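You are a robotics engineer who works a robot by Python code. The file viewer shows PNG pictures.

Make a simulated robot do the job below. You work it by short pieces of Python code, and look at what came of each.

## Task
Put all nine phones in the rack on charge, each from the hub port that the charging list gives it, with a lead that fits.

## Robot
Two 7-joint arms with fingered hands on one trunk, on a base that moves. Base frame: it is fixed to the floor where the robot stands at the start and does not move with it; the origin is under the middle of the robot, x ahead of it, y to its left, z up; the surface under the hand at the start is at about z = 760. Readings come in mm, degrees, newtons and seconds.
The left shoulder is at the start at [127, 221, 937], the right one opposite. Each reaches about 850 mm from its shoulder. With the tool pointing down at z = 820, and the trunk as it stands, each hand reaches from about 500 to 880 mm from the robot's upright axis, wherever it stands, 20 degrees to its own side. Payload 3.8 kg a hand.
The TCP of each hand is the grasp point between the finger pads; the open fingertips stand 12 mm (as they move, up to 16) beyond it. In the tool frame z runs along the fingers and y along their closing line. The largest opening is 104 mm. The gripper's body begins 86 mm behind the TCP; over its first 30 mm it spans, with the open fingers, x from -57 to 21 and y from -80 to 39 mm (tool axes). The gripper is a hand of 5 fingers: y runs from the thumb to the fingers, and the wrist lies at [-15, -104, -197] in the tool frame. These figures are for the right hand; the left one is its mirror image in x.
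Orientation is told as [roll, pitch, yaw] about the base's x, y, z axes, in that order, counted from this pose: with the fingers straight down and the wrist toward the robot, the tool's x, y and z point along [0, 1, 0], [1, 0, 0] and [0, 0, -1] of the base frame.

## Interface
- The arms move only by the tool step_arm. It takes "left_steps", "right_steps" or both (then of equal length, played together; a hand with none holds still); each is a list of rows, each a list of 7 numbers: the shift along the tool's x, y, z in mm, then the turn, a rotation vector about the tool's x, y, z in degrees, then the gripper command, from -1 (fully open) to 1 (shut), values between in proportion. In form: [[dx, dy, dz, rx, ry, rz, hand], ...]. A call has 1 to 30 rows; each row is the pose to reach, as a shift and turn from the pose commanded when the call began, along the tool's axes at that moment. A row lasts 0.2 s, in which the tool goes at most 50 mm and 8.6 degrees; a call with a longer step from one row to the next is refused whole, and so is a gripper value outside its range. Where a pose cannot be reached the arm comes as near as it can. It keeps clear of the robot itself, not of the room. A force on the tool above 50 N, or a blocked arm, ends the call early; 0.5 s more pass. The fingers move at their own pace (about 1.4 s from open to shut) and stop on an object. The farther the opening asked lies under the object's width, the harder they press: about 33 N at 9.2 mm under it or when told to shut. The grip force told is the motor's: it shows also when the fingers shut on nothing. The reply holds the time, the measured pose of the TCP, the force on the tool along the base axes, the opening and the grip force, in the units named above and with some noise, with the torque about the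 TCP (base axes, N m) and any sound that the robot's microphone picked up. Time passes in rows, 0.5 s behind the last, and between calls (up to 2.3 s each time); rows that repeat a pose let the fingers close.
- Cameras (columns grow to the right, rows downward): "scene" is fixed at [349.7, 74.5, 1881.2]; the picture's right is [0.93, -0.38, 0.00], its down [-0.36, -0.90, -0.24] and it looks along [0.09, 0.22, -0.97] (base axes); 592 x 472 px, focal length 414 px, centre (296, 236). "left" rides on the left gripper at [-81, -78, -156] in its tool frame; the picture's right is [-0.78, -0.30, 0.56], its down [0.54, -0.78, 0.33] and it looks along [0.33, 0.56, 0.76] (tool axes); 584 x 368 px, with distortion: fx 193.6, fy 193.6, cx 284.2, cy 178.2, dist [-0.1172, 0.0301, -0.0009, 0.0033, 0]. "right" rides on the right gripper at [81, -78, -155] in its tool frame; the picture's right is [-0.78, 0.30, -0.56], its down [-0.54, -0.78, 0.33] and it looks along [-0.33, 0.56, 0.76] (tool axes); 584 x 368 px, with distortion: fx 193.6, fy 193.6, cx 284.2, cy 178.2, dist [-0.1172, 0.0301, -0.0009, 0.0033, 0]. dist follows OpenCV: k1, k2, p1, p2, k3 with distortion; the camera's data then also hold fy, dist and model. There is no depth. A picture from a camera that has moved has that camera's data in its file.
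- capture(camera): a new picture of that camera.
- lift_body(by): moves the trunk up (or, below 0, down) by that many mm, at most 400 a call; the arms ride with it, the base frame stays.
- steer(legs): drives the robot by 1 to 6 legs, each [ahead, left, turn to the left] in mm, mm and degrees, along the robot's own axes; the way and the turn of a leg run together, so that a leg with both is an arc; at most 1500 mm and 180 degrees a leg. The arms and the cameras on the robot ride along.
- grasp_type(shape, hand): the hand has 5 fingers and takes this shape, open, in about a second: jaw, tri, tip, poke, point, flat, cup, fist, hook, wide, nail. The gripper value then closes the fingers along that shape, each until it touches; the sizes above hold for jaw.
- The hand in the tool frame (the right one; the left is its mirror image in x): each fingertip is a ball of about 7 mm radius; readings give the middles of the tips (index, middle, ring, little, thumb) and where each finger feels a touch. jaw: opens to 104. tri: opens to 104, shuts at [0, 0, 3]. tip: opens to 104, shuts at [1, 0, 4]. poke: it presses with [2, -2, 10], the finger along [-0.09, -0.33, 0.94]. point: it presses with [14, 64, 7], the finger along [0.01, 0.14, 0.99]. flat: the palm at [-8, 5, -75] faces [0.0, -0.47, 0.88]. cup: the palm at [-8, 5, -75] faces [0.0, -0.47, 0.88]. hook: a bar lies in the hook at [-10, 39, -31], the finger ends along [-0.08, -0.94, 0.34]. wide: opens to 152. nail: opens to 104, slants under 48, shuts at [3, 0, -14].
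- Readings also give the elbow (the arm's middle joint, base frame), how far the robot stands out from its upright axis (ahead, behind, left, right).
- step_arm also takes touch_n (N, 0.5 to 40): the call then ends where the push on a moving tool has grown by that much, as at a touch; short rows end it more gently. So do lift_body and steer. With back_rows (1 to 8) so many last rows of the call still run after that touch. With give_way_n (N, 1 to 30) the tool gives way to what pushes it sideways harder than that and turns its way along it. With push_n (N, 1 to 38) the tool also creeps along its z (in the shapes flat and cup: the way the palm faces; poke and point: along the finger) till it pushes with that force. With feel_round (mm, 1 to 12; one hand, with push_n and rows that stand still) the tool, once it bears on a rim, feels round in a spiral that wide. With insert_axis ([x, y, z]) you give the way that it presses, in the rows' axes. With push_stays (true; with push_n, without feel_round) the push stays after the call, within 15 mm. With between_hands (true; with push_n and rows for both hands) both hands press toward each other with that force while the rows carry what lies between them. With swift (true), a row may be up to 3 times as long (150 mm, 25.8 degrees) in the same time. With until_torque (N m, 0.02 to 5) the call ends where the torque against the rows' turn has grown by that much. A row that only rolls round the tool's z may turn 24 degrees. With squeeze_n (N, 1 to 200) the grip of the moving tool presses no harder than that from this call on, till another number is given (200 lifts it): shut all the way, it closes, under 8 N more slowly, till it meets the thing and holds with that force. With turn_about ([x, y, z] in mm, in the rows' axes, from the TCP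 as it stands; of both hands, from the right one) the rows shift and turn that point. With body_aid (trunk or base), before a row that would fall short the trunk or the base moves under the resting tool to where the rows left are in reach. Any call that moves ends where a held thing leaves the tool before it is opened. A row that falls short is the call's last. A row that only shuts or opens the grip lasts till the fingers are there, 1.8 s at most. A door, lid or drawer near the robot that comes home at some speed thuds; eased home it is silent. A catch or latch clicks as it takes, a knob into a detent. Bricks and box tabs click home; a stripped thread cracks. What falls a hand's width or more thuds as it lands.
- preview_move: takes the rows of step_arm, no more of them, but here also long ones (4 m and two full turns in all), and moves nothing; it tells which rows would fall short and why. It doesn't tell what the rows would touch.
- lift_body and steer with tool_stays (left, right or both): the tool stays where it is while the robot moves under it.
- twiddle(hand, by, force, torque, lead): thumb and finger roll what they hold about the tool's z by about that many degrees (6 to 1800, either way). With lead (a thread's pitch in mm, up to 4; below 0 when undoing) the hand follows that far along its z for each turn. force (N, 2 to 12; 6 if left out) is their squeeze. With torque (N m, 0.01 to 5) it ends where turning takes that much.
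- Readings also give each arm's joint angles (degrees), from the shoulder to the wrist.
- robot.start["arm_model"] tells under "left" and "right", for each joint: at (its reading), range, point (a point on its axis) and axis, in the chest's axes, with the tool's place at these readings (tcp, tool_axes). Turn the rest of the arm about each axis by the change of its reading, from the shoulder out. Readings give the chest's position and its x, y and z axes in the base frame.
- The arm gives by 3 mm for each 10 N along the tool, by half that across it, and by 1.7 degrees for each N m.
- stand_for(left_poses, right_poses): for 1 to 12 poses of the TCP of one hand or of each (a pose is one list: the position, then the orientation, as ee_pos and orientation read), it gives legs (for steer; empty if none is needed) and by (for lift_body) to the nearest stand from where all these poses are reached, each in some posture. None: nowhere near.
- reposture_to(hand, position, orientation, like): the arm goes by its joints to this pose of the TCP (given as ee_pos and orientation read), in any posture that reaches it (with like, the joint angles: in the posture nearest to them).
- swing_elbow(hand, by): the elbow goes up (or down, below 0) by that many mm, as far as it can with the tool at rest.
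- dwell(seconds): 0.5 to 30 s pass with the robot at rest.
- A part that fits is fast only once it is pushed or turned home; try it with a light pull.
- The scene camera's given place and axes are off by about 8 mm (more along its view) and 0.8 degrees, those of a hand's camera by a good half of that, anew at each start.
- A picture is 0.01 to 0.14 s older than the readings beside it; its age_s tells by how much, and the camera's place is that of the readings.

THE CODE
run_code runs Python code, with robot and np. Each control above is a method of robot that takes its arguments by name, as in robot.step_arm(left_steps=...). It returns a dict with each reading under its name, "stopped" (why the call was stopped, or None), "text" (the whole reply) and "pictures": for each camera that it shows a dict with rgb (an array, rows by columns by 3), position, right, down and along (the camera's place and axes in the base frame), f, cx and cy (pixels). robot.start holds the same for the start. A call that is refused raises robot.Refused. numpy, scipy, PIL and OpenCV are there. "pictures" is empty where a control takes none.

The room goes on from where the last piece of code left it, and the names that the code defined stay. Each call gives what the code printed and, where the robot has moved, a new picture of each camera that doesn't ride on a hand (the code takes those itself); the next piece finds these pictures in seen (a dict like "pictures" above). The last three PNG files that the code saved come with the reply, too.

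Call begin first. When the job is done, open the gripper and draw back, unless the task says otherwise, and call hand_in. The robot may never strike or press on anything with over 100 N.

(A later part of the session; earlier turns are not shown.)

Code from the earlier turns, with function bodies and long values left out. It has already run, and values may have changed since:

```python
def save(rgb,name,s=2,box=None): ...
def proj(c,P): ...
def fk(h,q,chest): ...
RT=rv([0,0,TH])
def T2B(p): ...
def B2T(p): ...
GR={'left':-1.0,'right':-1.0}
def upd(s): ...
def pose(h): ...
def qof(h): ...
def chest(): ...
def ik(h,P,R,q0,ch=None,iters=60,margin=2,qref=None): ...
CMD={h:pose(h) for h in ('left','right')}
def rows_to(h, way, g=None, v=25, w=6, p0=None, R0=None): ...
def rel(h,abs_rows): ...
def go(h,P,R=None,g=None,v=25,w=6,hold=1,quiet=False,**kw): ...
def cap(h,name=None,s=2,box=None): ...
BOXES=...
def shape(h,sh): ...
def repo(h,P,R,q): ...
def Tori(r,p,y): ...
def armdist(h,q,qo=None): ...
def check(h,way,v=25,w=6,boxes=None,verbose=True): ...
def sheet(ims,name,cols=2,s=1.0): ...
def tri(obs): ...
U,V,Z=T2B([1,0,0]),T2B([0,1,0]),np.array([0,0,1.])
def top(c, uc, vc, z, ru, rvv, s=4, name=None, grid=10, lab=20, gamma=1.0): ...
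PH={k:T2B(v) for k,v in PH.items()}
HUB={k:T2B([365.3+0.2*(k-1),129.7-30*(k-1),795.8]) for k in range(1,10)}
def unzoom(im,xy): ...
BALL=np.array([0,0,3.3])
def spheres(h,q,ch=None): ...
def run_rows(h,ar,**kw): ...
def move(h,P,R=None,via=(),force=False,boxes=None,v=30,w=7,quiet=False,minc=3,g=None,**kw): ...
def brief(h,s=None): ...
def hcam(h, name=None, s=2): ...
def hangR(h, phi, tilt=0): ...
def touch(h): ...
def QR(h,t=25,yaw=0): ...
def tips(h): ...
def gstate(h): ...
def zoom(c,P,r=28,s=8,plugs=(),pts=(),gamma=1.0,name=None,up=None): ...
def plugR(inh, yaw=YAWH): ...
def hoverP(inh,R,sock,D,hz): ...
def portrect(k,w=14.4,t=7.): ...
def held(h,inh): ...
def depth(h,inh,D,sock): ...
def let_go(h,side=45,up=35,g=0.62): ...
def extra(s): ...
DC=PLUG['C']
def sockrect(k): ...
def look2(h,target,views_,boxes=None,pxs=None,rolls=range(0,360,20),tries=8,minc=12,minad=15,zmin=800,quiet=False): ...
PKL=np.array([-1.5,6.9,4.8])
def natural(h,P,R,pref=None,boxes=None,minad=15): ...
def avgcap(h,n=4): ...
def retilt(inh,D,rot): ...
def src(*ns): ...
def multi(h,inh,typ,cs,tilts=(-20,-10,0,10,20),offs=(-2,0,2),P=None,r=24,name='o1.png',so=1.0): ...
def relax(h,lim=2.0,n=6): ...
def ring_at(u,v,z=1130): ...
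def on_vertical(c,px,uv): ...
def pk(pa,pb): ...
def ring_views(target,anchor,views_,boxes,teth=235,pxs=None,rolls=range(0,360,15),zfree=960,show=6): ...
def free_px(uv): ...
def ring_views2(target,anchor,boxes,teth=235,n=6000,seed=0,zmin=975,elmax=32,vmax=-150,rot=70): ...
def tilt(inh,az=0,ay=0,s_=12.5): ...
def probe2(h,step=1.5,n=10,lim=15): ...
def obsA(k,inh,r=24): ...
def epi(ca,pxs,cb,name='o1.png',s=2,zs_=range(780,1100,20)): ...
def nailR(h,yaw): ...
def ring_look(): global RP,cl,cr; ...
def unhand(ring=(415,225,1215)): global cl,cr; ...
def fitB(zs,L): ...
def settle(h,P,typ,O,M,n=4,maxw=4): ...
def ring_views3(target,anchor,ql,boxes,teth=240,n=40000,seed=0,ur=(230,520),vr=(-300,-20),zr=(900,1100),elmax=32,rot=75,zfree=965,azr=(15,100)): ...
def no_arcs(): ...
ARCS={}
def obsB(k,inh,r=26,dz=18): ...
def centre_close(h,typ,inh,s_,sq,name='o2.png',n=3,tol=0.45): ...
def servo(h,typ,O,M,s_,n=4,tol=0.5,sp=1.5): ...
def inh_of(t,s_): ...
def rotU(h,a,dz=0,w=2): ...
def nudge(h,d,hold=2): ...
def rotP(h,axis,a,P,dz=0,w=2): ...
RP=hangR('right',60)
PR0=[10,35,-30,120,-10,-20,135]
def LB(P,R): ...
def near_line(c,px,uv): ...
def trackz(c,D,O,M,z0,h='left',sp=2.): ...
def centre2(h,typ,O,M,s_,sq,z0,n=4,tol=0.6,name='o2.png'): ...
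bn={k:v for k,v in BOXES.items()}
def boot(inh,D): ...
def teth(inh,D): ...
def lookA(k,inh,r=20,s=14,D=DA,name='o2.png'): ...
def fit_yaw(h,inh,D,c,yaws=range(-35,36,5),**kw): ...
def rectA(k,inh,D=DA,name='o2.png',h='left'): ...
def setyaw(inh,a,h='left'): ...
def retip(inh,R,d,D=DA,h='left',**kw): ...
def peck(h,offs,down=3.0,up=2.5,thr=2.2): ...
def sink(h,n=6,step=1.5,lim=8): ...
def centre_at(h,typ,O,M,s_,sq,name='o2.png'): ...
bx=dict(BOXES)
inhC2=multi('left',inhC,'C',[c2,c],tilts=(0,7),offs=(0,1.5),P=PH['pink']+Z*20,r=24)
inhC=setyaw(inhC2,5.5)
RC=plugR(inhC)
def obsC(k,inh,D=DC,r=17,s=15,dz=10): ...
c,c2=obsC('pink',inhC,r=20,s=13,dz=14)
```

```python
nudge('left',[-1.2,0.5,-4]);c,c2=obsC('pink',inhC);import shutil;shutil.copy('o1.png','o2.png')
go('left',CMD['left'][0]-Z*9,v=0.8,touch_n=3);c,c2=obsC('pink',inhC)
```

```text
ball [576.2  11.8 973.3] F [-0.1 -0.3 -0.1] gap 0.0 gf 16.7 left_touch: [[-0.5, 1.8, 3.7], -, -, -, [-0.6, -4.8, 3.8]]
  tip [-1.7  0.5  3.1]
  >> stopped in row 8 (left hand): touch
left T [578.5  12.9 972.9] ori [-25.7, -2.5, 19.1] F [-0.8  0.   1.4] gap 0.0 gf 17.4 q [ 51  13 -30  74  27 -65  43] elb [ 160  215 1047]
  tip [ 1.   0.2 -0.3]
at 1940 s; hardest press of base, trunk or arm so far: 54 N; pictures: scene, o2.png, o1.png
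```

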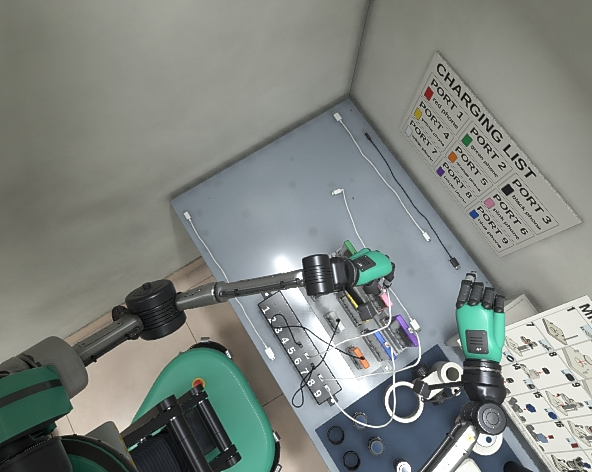

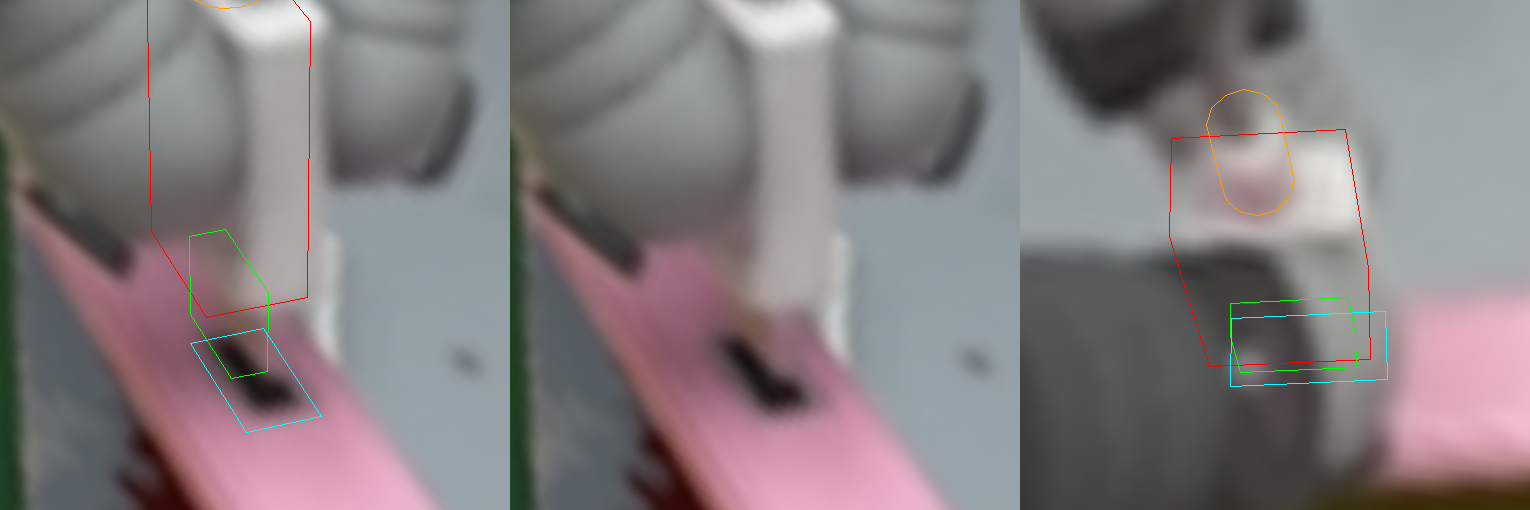

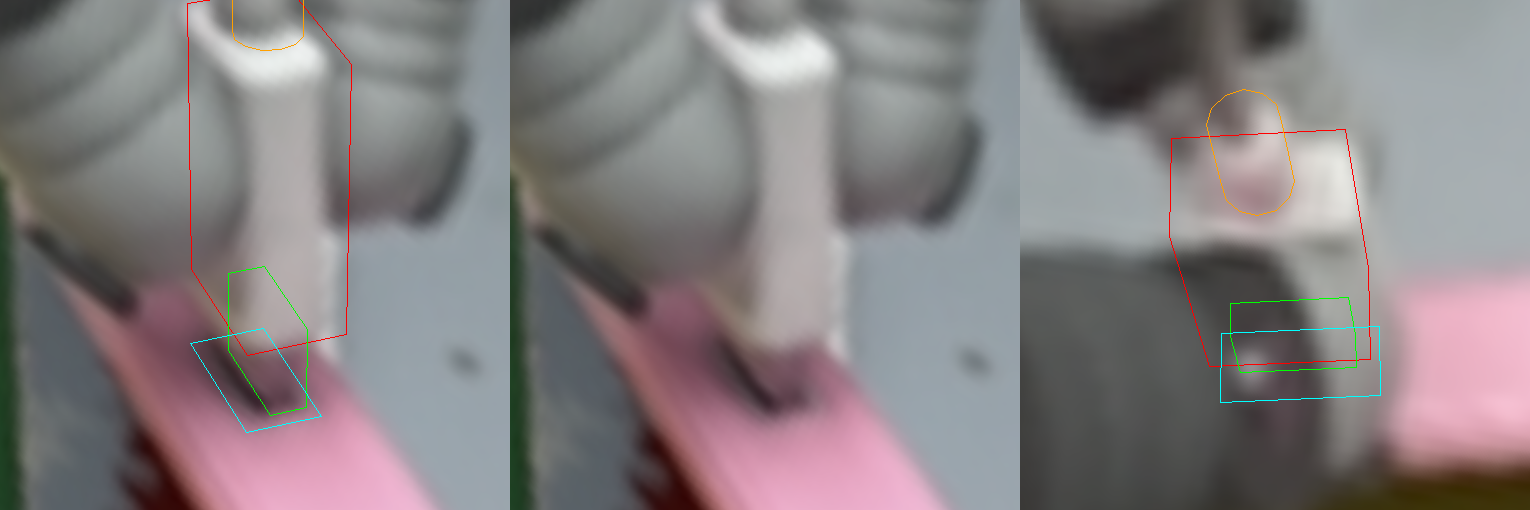

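```python
def peck(h,offs,down=3.0,up=2.5,thr=2.2,back=True):
    p0,R=CMD[h];p0=p0.copy();res=[]
    def one(o):
        d=RT@np.array([o[0],o[1],0]);pc=CMD[h][0]
        rows=[(np.r_[pc[:2],p0[2]+up],R,GR[h]),(p0+d+Z*up,R,GR[h]),(p0+d+Z*up,R,GR[h]),(p0+d,R,GR[h]),(p0+d-Z*down*.5,R,GR[h])]+[(p0+d-Z*down,R,GR[h])]*4
        s=upd(robot.step_arm(**{h+'_steps':rel(h,rows)}));extra(s);CMD[h]=(p0+d-Z*down,R)
        s=upd(robot.dwell(seconds=1.0));f=B2T(s[h+'_mean force']);p,Rm=pose(h);t=tips(h)
        print('  ',o,'ball',B2T(p+Rm@BALL).round(1),'F',f.round(1),'skew',round(t[1,0]-t[0,0],1));return f[2],abs(t[1,0]-t[0,0])
    for o in offs:
        f,sk=one(o);res.append((f,o))
        if f<thr: return True
        if sk>5: break
    b=min(res)
    if back and b[1]!=res[-1][1]: one(b[1])
    return False
ok=peck('left',[(-0.7,0),(-1.4,0),(-0.7,0.9),(-0.7,-0.9)],thr=2.8);print(ok);c,c2=obsC('pink',inhC)
```

```text
(-0.7, 0) ball [577.   12.2 970.6] F [0.4 0.5 4.5] skew 0.2
   (-1.4, 0) ball [575.8  14.  969.2] F [ 0.1 -0.   4. ] skew 0.5
   (-0.7, 0.9) ball [575.1  14.1 971.4] F [-0.1 -0.3  4.9] skew 0.0
   (-0.7, -0.9) ball [577.3  10.4 969.2] F [0.3 0.5 5.1] skew 0.0
   (-1.4, 0) ball [575.7  12.6 969.4] F [ 0.3 -0.2  4.4] skew -0.6
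False
  tip [-2.1  1.2 -0.8]
at 1955 s; hardest press of base, trunk or arm so far: 54 N; pictures: scene, o1.png
```

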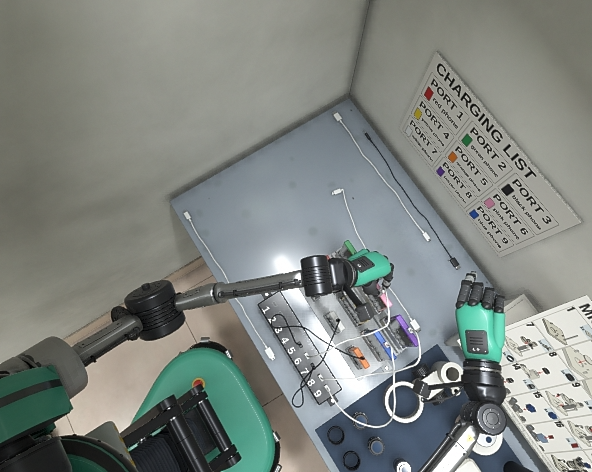

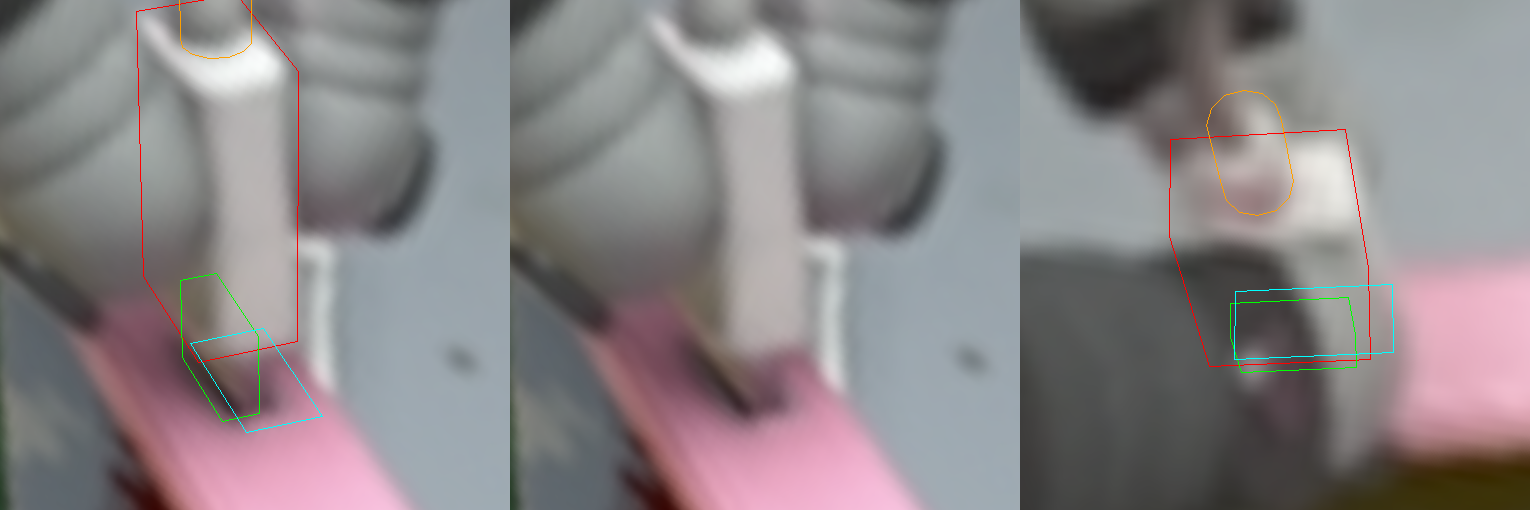

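```python
nudge('left',[0.9,0,0])
ok=sink('left',8,1.5,15);print(ok);c,c2=obsC('pink',inhC);gstate('left')
```

```text
ball [576.6  11.  969.6] F [0.4 0.2 3.6] gap 0.0 gf 16.8 left_touch: [[-0.5, 2.0, 4.2], -, -, -, [0.2, -4.6, 2.9]]
  ball [576.9  11.2 969.1] F [-0.1  0.   6. ] skew -0.6 gap 0.0
  ball [576.6  11.6 967.8] F [ 0.4 -0.1  6.6] skew -0.6 gap 0.0
  ball [577.1  11.8 967.4] F [ 0.4 -0.   7. ] skew -0.6 gap 0.0
  ball [576.6  12.3 967.8] F [0.4 0.4 9.4] skew -0.6 gap 0.0
  ball [577.2  12.4 967.7] F [-0.2  0.1 10. ] skew 0.9 gap 0.0
  ball [577.5  11.6 967.1] F [ 0.3  0.7 11.9] skew 0.9 gap 0.0
  >> heard: snap
  ball [575.8  11.8 962.8] F [0.1 0.5 9.9] skew 0.9 gap 0.0
True
  tip [-2.   0.4 -7.4]
   left t 1960.3 gap 0.0 gf 17.2 tips [[-0.7, 5.7, 4.0], [0.2, -9.3, 2.4]] left_touch: [[-1.1, 1.2, 3.9], -, -, -, [-1.2, -3.6, 2.8]]
at 1960 s; hardest press of base, trunk or arm so far: 54 N; pictures: scene, o1.png
```

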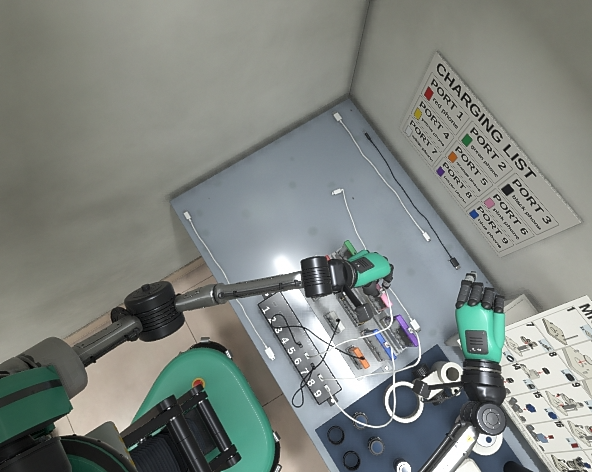

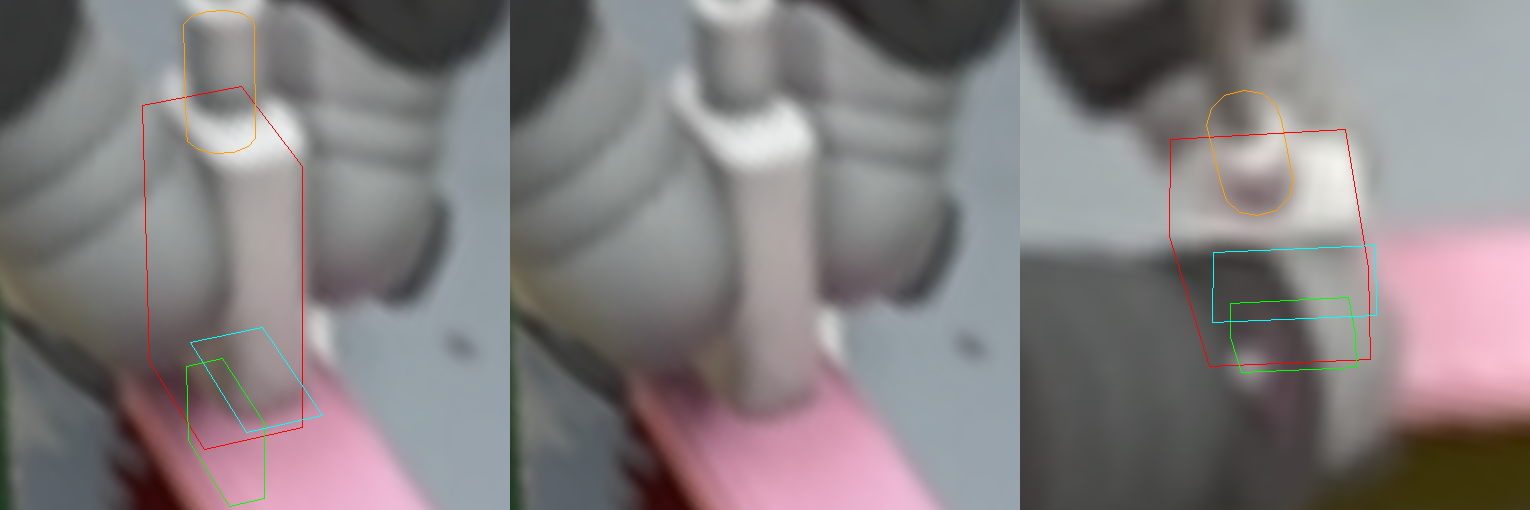

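```python
relax('left');let_go('left',side=45,up=45)
c2=hcam('right','o2.png')
move('left',T2B([470,200,1060]),QR('left',25,0),via=[(CMD['left'][0]+V*60+Z*40,CMD['left'][1])],boxes=bn)
go('right',CMD['right'][0]+Z*70-U*30,v=15,quiet=True)
natural('right',T2B([410,-80,1220]),RP,pref=PR0,boxes=bx)
cl=hcam('left','o1.png');cs=cap('scene');save(cs['rgb'],'o3.png',3,(160,90,480,440))
```

```text
relaxed F [ 0.3 -0.1  1.2]
left T [ 577.8   58.2 1010.1] ori [-25.9, -2.5, 19.2] F [-0.4  0.4  0.7] gap 21.8 gf 0.0 q [ 52  17 -26  78  32 -70  39] elb [ 162  242 1057]
left T [ 469.4  200.6 1058.2] ori [-25.0, -0.2, 10.8] F [-0.1  0.2  0.4] gap 21.8 gf 0.0 q [ 39  38  -8  99  56 -84  26] elb [  89  346 1054]
right T [ 410.2  -80.3 1219.3] ori [89.7, -0.1, -19.6] F [0.2 0.8 0.4] gap 51.3 gf 0.0 q [ 142   41 -143  134  -10  -57 -138] elb [ 106 -453 1386]
at 1976 s; hardest press of base, trunk or arm so far: 54 N; pictures: scene, o2.png, o1.png, o3.png
```

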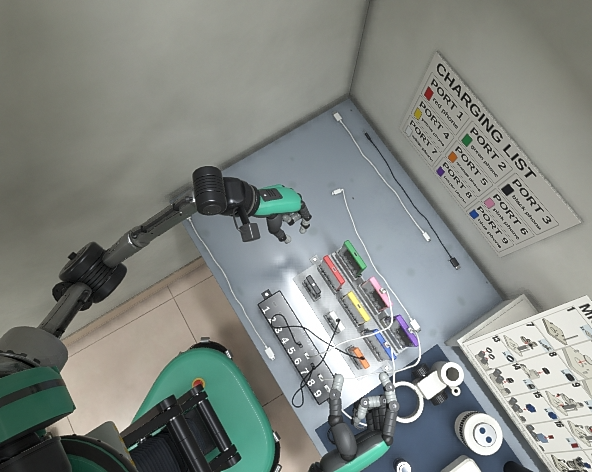

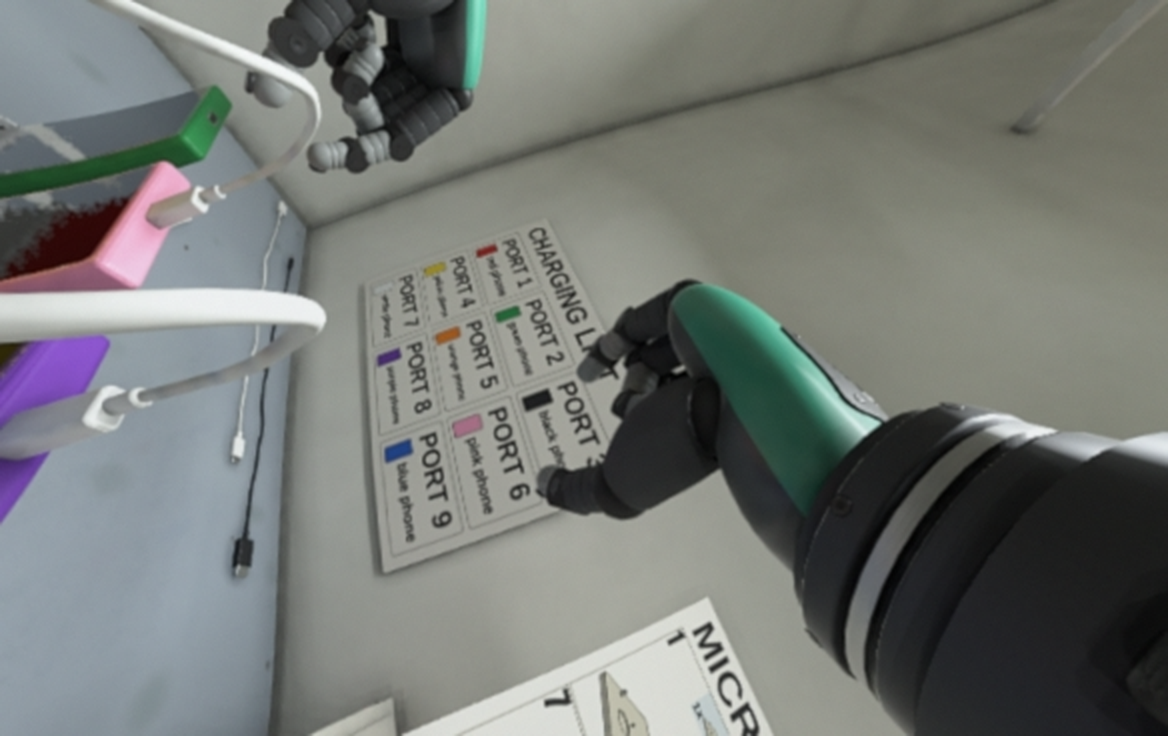

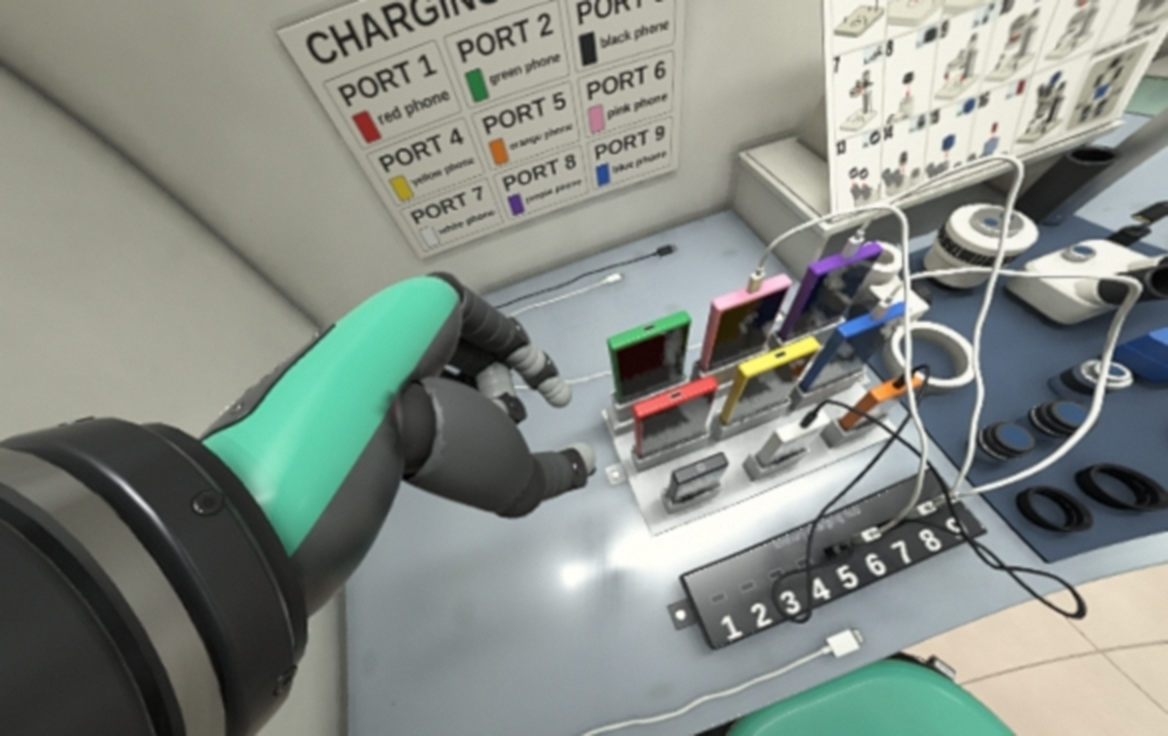

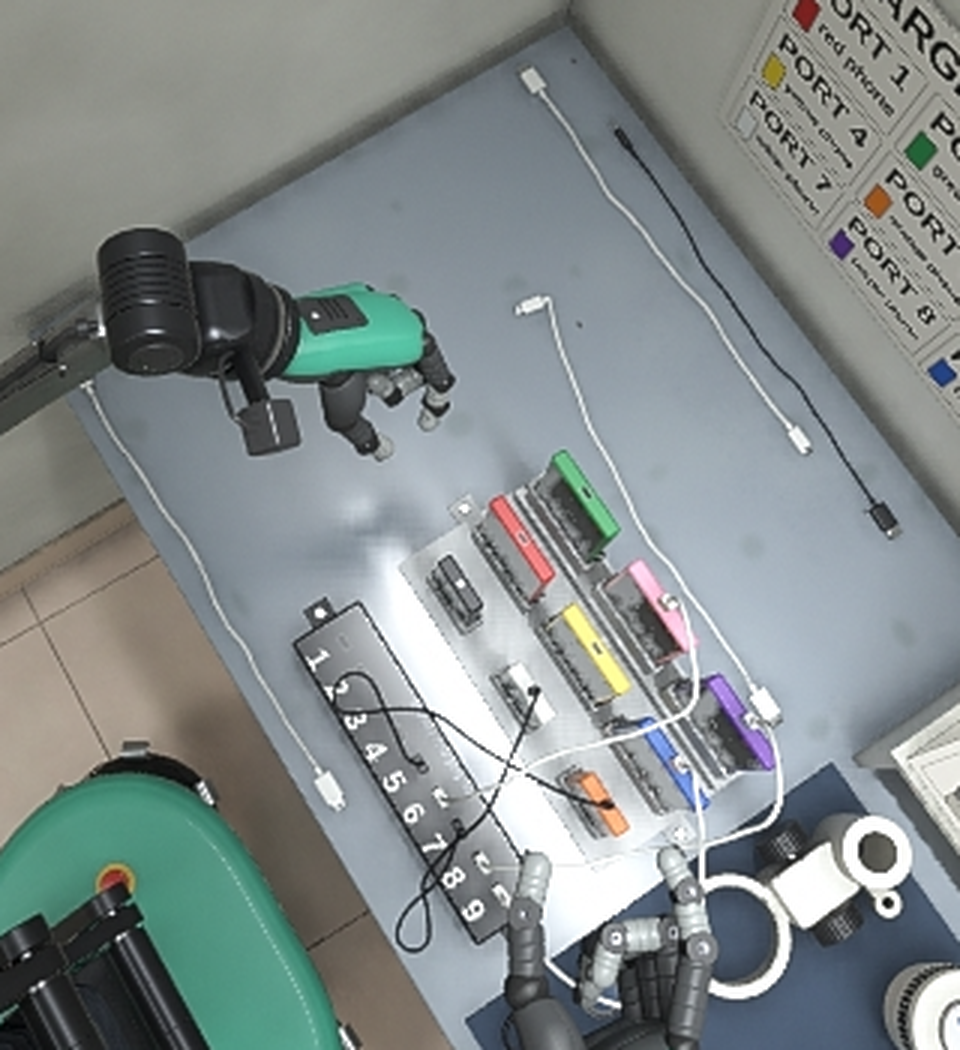

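```python
natural('right',T2B([410,-80,1230]),RP,pref=PR0,boxes=bx)
Pl=T2B([365,55,850])
ca=look2('left',Pl,[(a,e,d) for d in (210,240) for e in (25,32) for a in (-80,-70,-90)],boxes=bx)
cb=look2('left',Pl,[(a,e,d) for d in (230,260) for e in (80,70,60) for a in (-10,-30,10)],boxes=bx)
sheet([zoom(ca,Pl,85,4.5),top(cb,375,45,850,85,85,s=4.5)],'o1.png')
```

```text
right T [ 410.5  -80.7 1229. ] ori [90.0, 0.0, -19.7] F [ 0.6 -0.1  0.1] gap 51.3 gf 0.0 q [ 142   42 -141  134   -8  -56 -140] elb [ 100 -456 1382]
left T [457.6 200.9 806.4] ori [-24.0, -20.3, -12.1] F [-0.7  0.  -0.6] gap 21.8 gf 0.1 q [ 18  27  -2  71  84 -54 -47] elb [ 26 299 983]
   view (-80, 25, 210, (480, 120))
  >> stops so far: 2, the hardest at 55 N | stopped in row 7 (left hand): the force on the tool passed its limit at 55 N (the readings are from after the stop); the commanded pose is now the measured one
left T [451.6 125.3 892.7] ori [-11.6, -12.2, -10.7] F [ 0.5 -2.   4. ] gap 17.9 gf 0.0 q [ 19  30 -13  99  49 -58  -4] elb [ 27 309 987]
   view (-10, 80, 230, (370, 280))
at 1981 s; hardest force stop 55 N; hardest press of base, trunk or arm so far: 54 N; pictures: scene, o1.png
```

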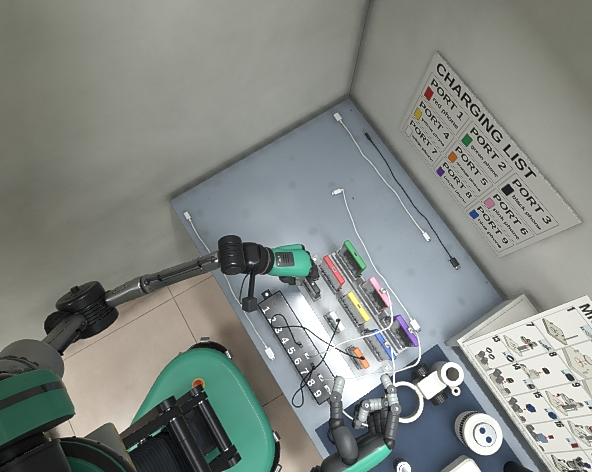

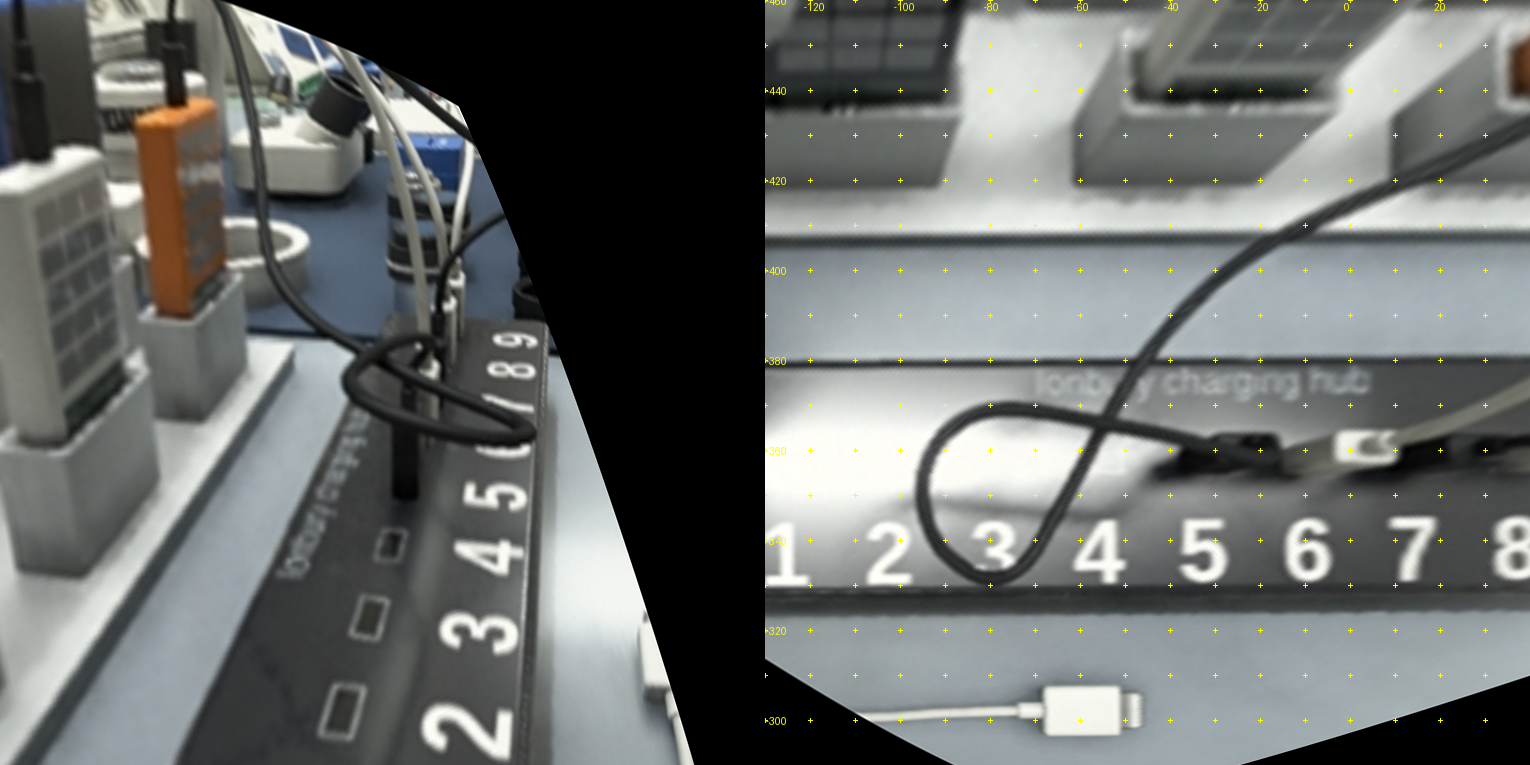

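```python
print(touch('left'));gstate('left');c=hcam('left','o1.png')
go('left',CMD['left'][0]+Z*15-U*5+V*8,v=5,touch_n=6)
go('left',CMD['left'][0]+Z*70-U*30+V*30,v=10,touch_n=6)
c=hcam('left','o2.png');cs=cap('scene');save(cs['rgb'],'o3.png',5,(250,210,450,410))
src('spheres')
```

```text
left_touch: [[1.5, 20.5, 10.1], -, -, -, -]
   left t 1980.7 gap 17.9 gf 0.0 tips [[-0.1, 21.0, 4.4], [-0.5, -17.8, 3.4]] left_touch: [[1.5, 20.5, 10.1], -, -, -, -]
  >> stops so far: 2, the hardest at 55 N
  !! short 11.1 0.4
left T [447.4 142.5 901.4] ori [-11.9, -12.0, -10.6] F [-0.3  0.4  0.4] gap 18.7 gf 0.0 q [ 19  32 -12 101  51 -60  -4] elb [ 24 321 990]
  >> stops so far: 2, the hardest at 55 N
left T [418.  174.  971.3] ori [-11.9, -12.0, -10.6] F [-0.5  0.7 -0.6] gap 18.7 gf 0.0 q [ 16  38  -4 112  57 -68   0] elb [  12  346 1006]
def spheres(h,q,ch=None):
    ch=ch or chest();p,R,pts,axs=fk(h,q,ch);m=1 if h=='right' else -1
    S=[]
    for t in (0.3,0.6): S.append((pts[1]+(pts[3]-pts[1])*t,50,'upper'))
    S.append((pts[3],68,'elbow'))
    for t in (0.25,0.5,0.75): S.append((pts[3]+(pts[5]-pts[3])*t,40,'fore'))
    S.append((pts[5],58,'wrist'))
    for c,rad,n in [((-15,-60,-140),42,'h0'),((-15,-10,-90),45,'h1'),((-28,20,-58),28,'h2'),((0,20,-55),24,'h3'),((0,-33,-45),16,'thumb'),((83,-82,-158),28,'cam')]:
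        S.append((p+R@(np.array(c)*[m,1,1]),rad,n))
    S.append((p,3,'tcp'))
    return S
at 1986 s; hardest press of base, trunk or arm so far: 54 N; pictures: scene, o1.png, o2.png, o3.png
```

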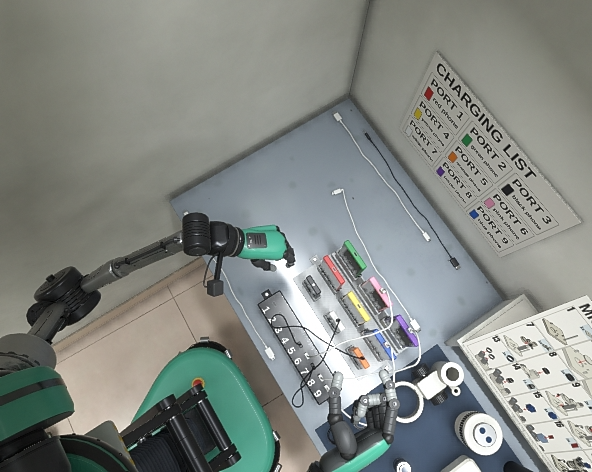

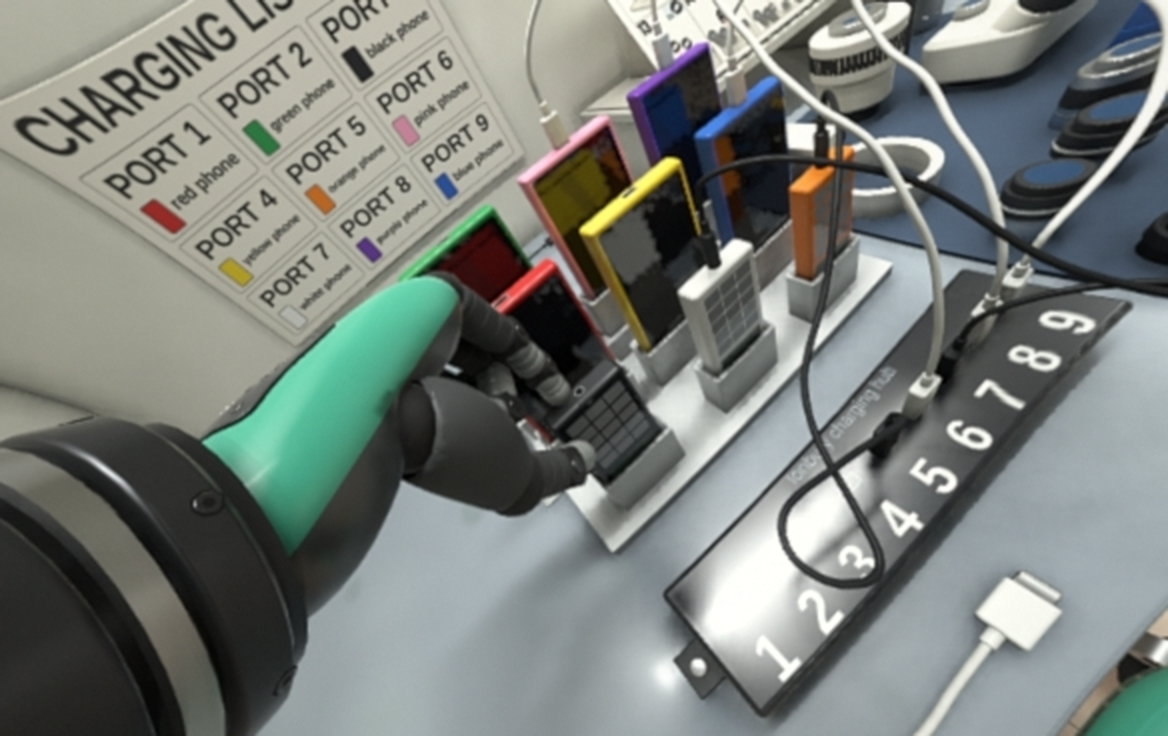

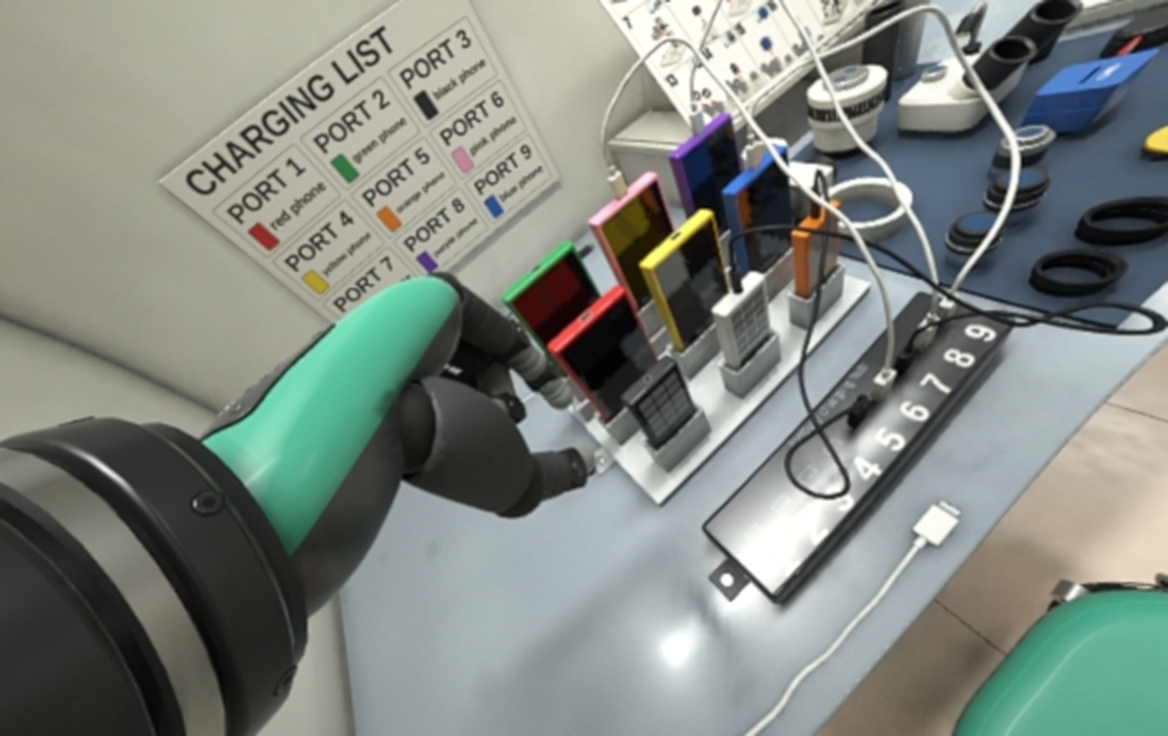

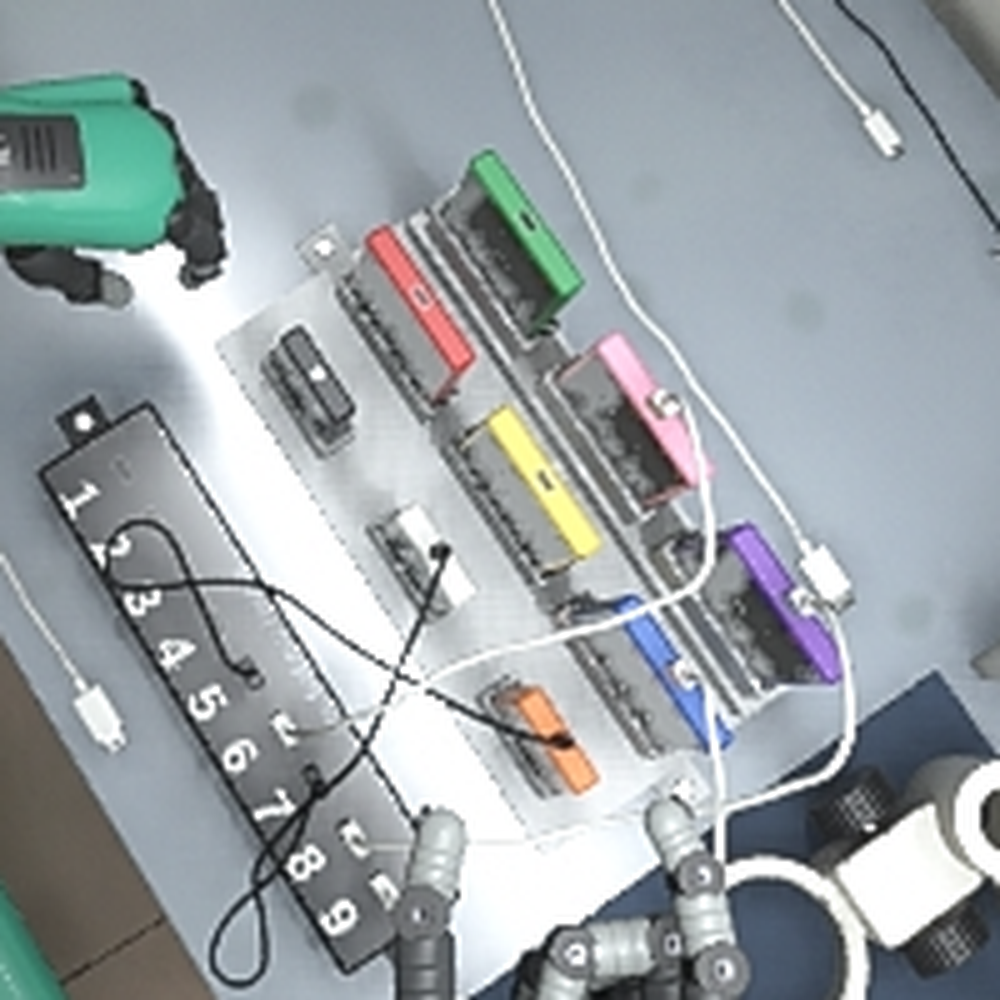

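```python
_sph0=spheres
def spheres(h,q,ch=None):
    S=_sph0(h,q,ch);p,R,_,_=fk(h,q,ch or chest());m=1 if h=='right' else -1;t=tips(h)
    S+=[(p+R@t[0],9,'ti'),(p+R@t[1],9,'tt'),(p+R@(t[0]*.5+np.array([0,20,-55])*.5+[0,10,0]),12,'tm'),(p+R@(t[1]*.5+np.array([0,-33,-45])*.5),11,'tn')]
    return S
def clear(h,q,ch=None,skip=('tcp',),boxes=None):
    S=[s for s in spheres(h,q,ch) if s[2] not in skip]
    C=B2T(np.array([s[0] for s in S]));rad=np.array([s[1] for s in S]);B=boxes or BOXES;names=list(B)
    lo=np.array([b[0] for b in B.values()],float);hi=np.array([b[1] for b in B.values()],float)
    d=np.linalg.norm(np.maximum(0,np.maximum(lo[None]-C[:,None],C[:,None]-hi[None])),axis=-1)
    d=np.c_[d,553-C[:,1],888-C[:,0]]-rad[:,None]
    for i,s in enumerate(S):
        if s[2] in('ti','tt','tm','tn'):
            for j,n in enumerate(names):
                if n.startswith(('table','cord')): d[i,j]=99
    i,j=np.unravel_index(np.argmin(d),d.shape)
    return (round(float(d[i,j])),S[i][2]+'-'+(names+['lwall','fwall'])[j])
_ex0=extra
def extra(s):
    s=dict(s);s['text']='\n'.join(x for x in s['text'].split('\n') if not x.startswith('stops so far: 2,'));_ex0(s)
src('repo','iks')
q0=qof('right')
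for P,R in (([410,-80,1230],RP),([450,-250,1250],RP),([480,-300,1300],hangR('right',20)),([450,-300,1200],Tori(0,-50,0))):
    q,e=ik('right',T2B(P),R,np.array(PR0,float),iters=100);path=[q0+(q-q0)*t for t in np.linspace(0,1,20)]
    print(P,q.round(),round(e,1),min(clear('right',x,skip=(),boxes=bx) for x in path),round(min(armdist('right',x) for x in path)),np.array([B2T(fk('right',x,chest())[0]) for x in path[::4]]).round().tolist())
```

```text
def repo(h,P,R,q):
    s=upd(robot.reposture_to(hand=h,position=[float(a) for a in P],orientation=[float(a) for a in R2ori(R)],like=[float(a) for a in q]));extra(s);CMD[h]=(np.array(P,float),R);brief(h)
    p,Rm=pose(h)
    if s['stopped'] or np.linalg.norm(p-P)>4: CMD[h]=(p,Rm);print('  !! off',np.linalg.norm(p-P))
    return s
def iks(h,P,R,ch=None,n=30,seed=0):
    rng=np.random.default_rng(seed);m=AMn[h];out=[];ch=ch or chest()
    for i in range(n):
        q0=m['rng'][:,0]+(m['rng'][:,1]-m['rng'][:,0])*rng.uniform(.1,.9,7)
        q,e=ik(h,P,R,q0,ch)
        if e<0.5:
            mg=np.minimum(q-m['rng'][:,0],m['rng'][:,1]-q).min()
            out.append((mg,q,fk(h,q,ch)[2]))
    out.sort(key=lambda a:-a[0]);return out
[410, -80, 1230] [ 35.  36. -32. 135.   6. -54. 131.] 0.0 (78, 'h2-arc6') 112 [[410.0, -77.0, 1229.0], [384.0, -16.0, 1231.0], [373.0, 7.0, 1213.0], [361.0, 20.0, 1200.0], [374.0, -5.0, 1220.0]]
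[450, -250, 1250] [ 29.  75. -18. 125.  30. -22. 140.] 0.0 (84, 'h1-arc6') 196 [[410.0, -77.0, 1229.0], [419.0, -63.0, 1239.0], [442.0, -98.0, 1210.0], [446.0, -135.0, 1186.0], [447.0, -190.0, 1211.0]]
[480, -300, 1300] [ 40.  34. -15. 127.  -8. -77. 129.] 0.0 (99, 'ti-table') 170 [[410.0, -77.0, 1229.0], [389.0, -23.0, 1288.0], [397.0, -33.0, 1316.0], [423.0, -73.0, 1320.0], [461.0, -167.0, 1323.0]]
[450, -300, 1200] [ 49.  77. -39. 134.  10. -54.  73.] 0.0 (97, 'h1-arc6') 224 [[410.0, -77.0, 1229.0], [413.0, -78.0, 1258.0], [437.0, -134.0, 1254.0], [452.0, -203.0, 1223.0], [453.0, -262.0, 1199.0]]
at 1986 s; hardest press of base, trunk or arm so far: 54 N; pictures: none, as the robot has not moved
```

```python
try: repo('right',T2B([450,-300,1200]),Tori(0,-50,0),[49,77,-39,134,10,-54,73])
except robot.Refused as e: print(e)
```

```text
right T [ 450.8 -299.8 1200.4] ori [0.0, -50.1, 10.2] F [-0.1  0.6  0.1] gap 51.3 gf 0.0 q [ 60  79 -50 134  10 -54  77] elb [  12 -556 1196]
at 1990 s; hardest press of base, trunk or arm so far: 54 N; pictures: scene
```

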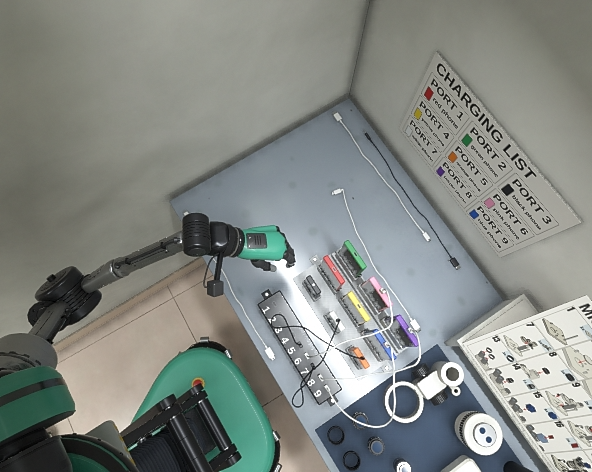

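```python
move('right',T2B([430,-80,1220]),RP,boxes=bx)
za=zoom(ca,Pl,85,4.5)
def topP(c,px,uc,vc,z,r,s): return T2B([uc+r-px[1]/s,vc+r-px[0]/s,z])
for n,a,b in (('front',(535,432),(992-765,580)),('cross',(362,355),(1103-765,428)),('back',(345,385),(1005-765,408))):
    Pb_=topP(cb,b,375,45,850,85,4.5);P,e=tri([unzoom(za,a),(cb,proj(cb,Pb_)[0])]);print(n,B2T(P).round(),e)
print(PKL)
```

```text
right T [ 429.7  -78.4 1219.6] ori [89.9, -0.1, -19.6] F [ 0.8  0.1 -0.8] gap 51.3 gf 0.1 q [ 41  42 -39 130   3 -50 140] elb [  96 -454 1055]
front [331.  80. 854.] [0.5, 0.3]
cross [366.  58. 857.] [4.6, 3.8]
back [368.  79. 860.] [0.7, 0.5]
[-1.5  6.9  4.8]
at 1994 s; hardest press of base, trunk or arm so far: 54 N; pictures: scene
```

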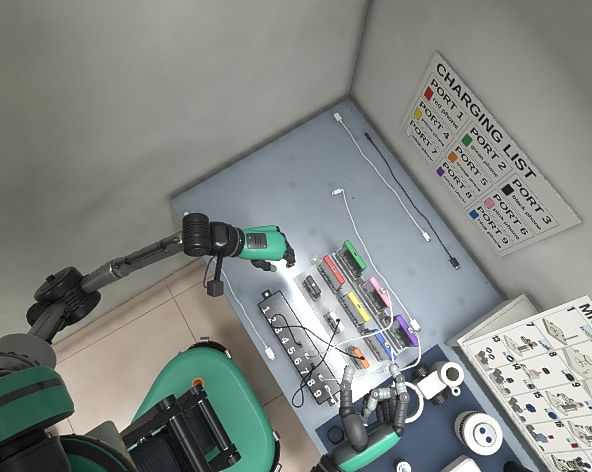

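```python
Rk=Tori(0,0,0)
move('left',T2B([370,190,960]),Rk,boxes=bx);shape('left','poke')
def PK(P,R=Rk): return T2B(P)-R@PKL
move('left',PK([351,80,900]),Rk,via=[(PK([351,110,930]),Rk)],boxes=bn)
go('left',PK([351,80,838]),Rk,v=6,touch_n=3);c=hcam('left','o1.png')
way=[(PK([366+72*np.cos(np.radians(a)),10+72*np.sin(np.radians(a)),838]),Rk) for a in range(115,200,10)]
print(check('left',way,boxes=bn))
run_rows('left',rows_to('left',way,None,6,6),touch_n=3);brief('left');upd(robot.dwell(seconds=3));c=hcam('left','o2.png')
```

```text
left T [369.6 191.  962. ] ori [-0.1, 0.0, 10.6] F [ 0.2  0.8 -0.1] gap 18.7 gf 0.1 q [ 17  40 -12 125  30 -88  29] elb [   8  354 1008]
left T [346.1  81.3 905.9] ori [0.0, 0.0, 10.4] F [-0.1 -1.3 -0.2] gap 0.0 gf 0.1 q [ 17  30 -30 125  11 -89  39] elb [ 14 303 976]
left T [344.1  81.1 843. ] ori [-0.1, 0.0, 10.4] F [-0.4 -0.6 -0.3] gap 0.0 gf 0.0 q [ 11  30 -32 119   7 -79  41] elb [-10 302 973]
  check 9 rows ikerr 0.0 margin 18 (34, 'ti-hub') arm 147 q [ 10.  20. -45. 122.  -8. -87.  48.] | every row is in reach
(True, (34, 'ti-hub'), 147.0545443953072)
left T [289.   -5.7 843.9] ori [-0.1, 0.0, 10.4] F [-1.1  0.3  0.7] gap 0.0 gf 0.1 q [ 10  21 -45 123  -8 -87  48] elb [-19 254 952]
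at 2010 s; hardest press of base, trunk or arm so far: 54 N; pictures: scene, o1.png, o2.png
```

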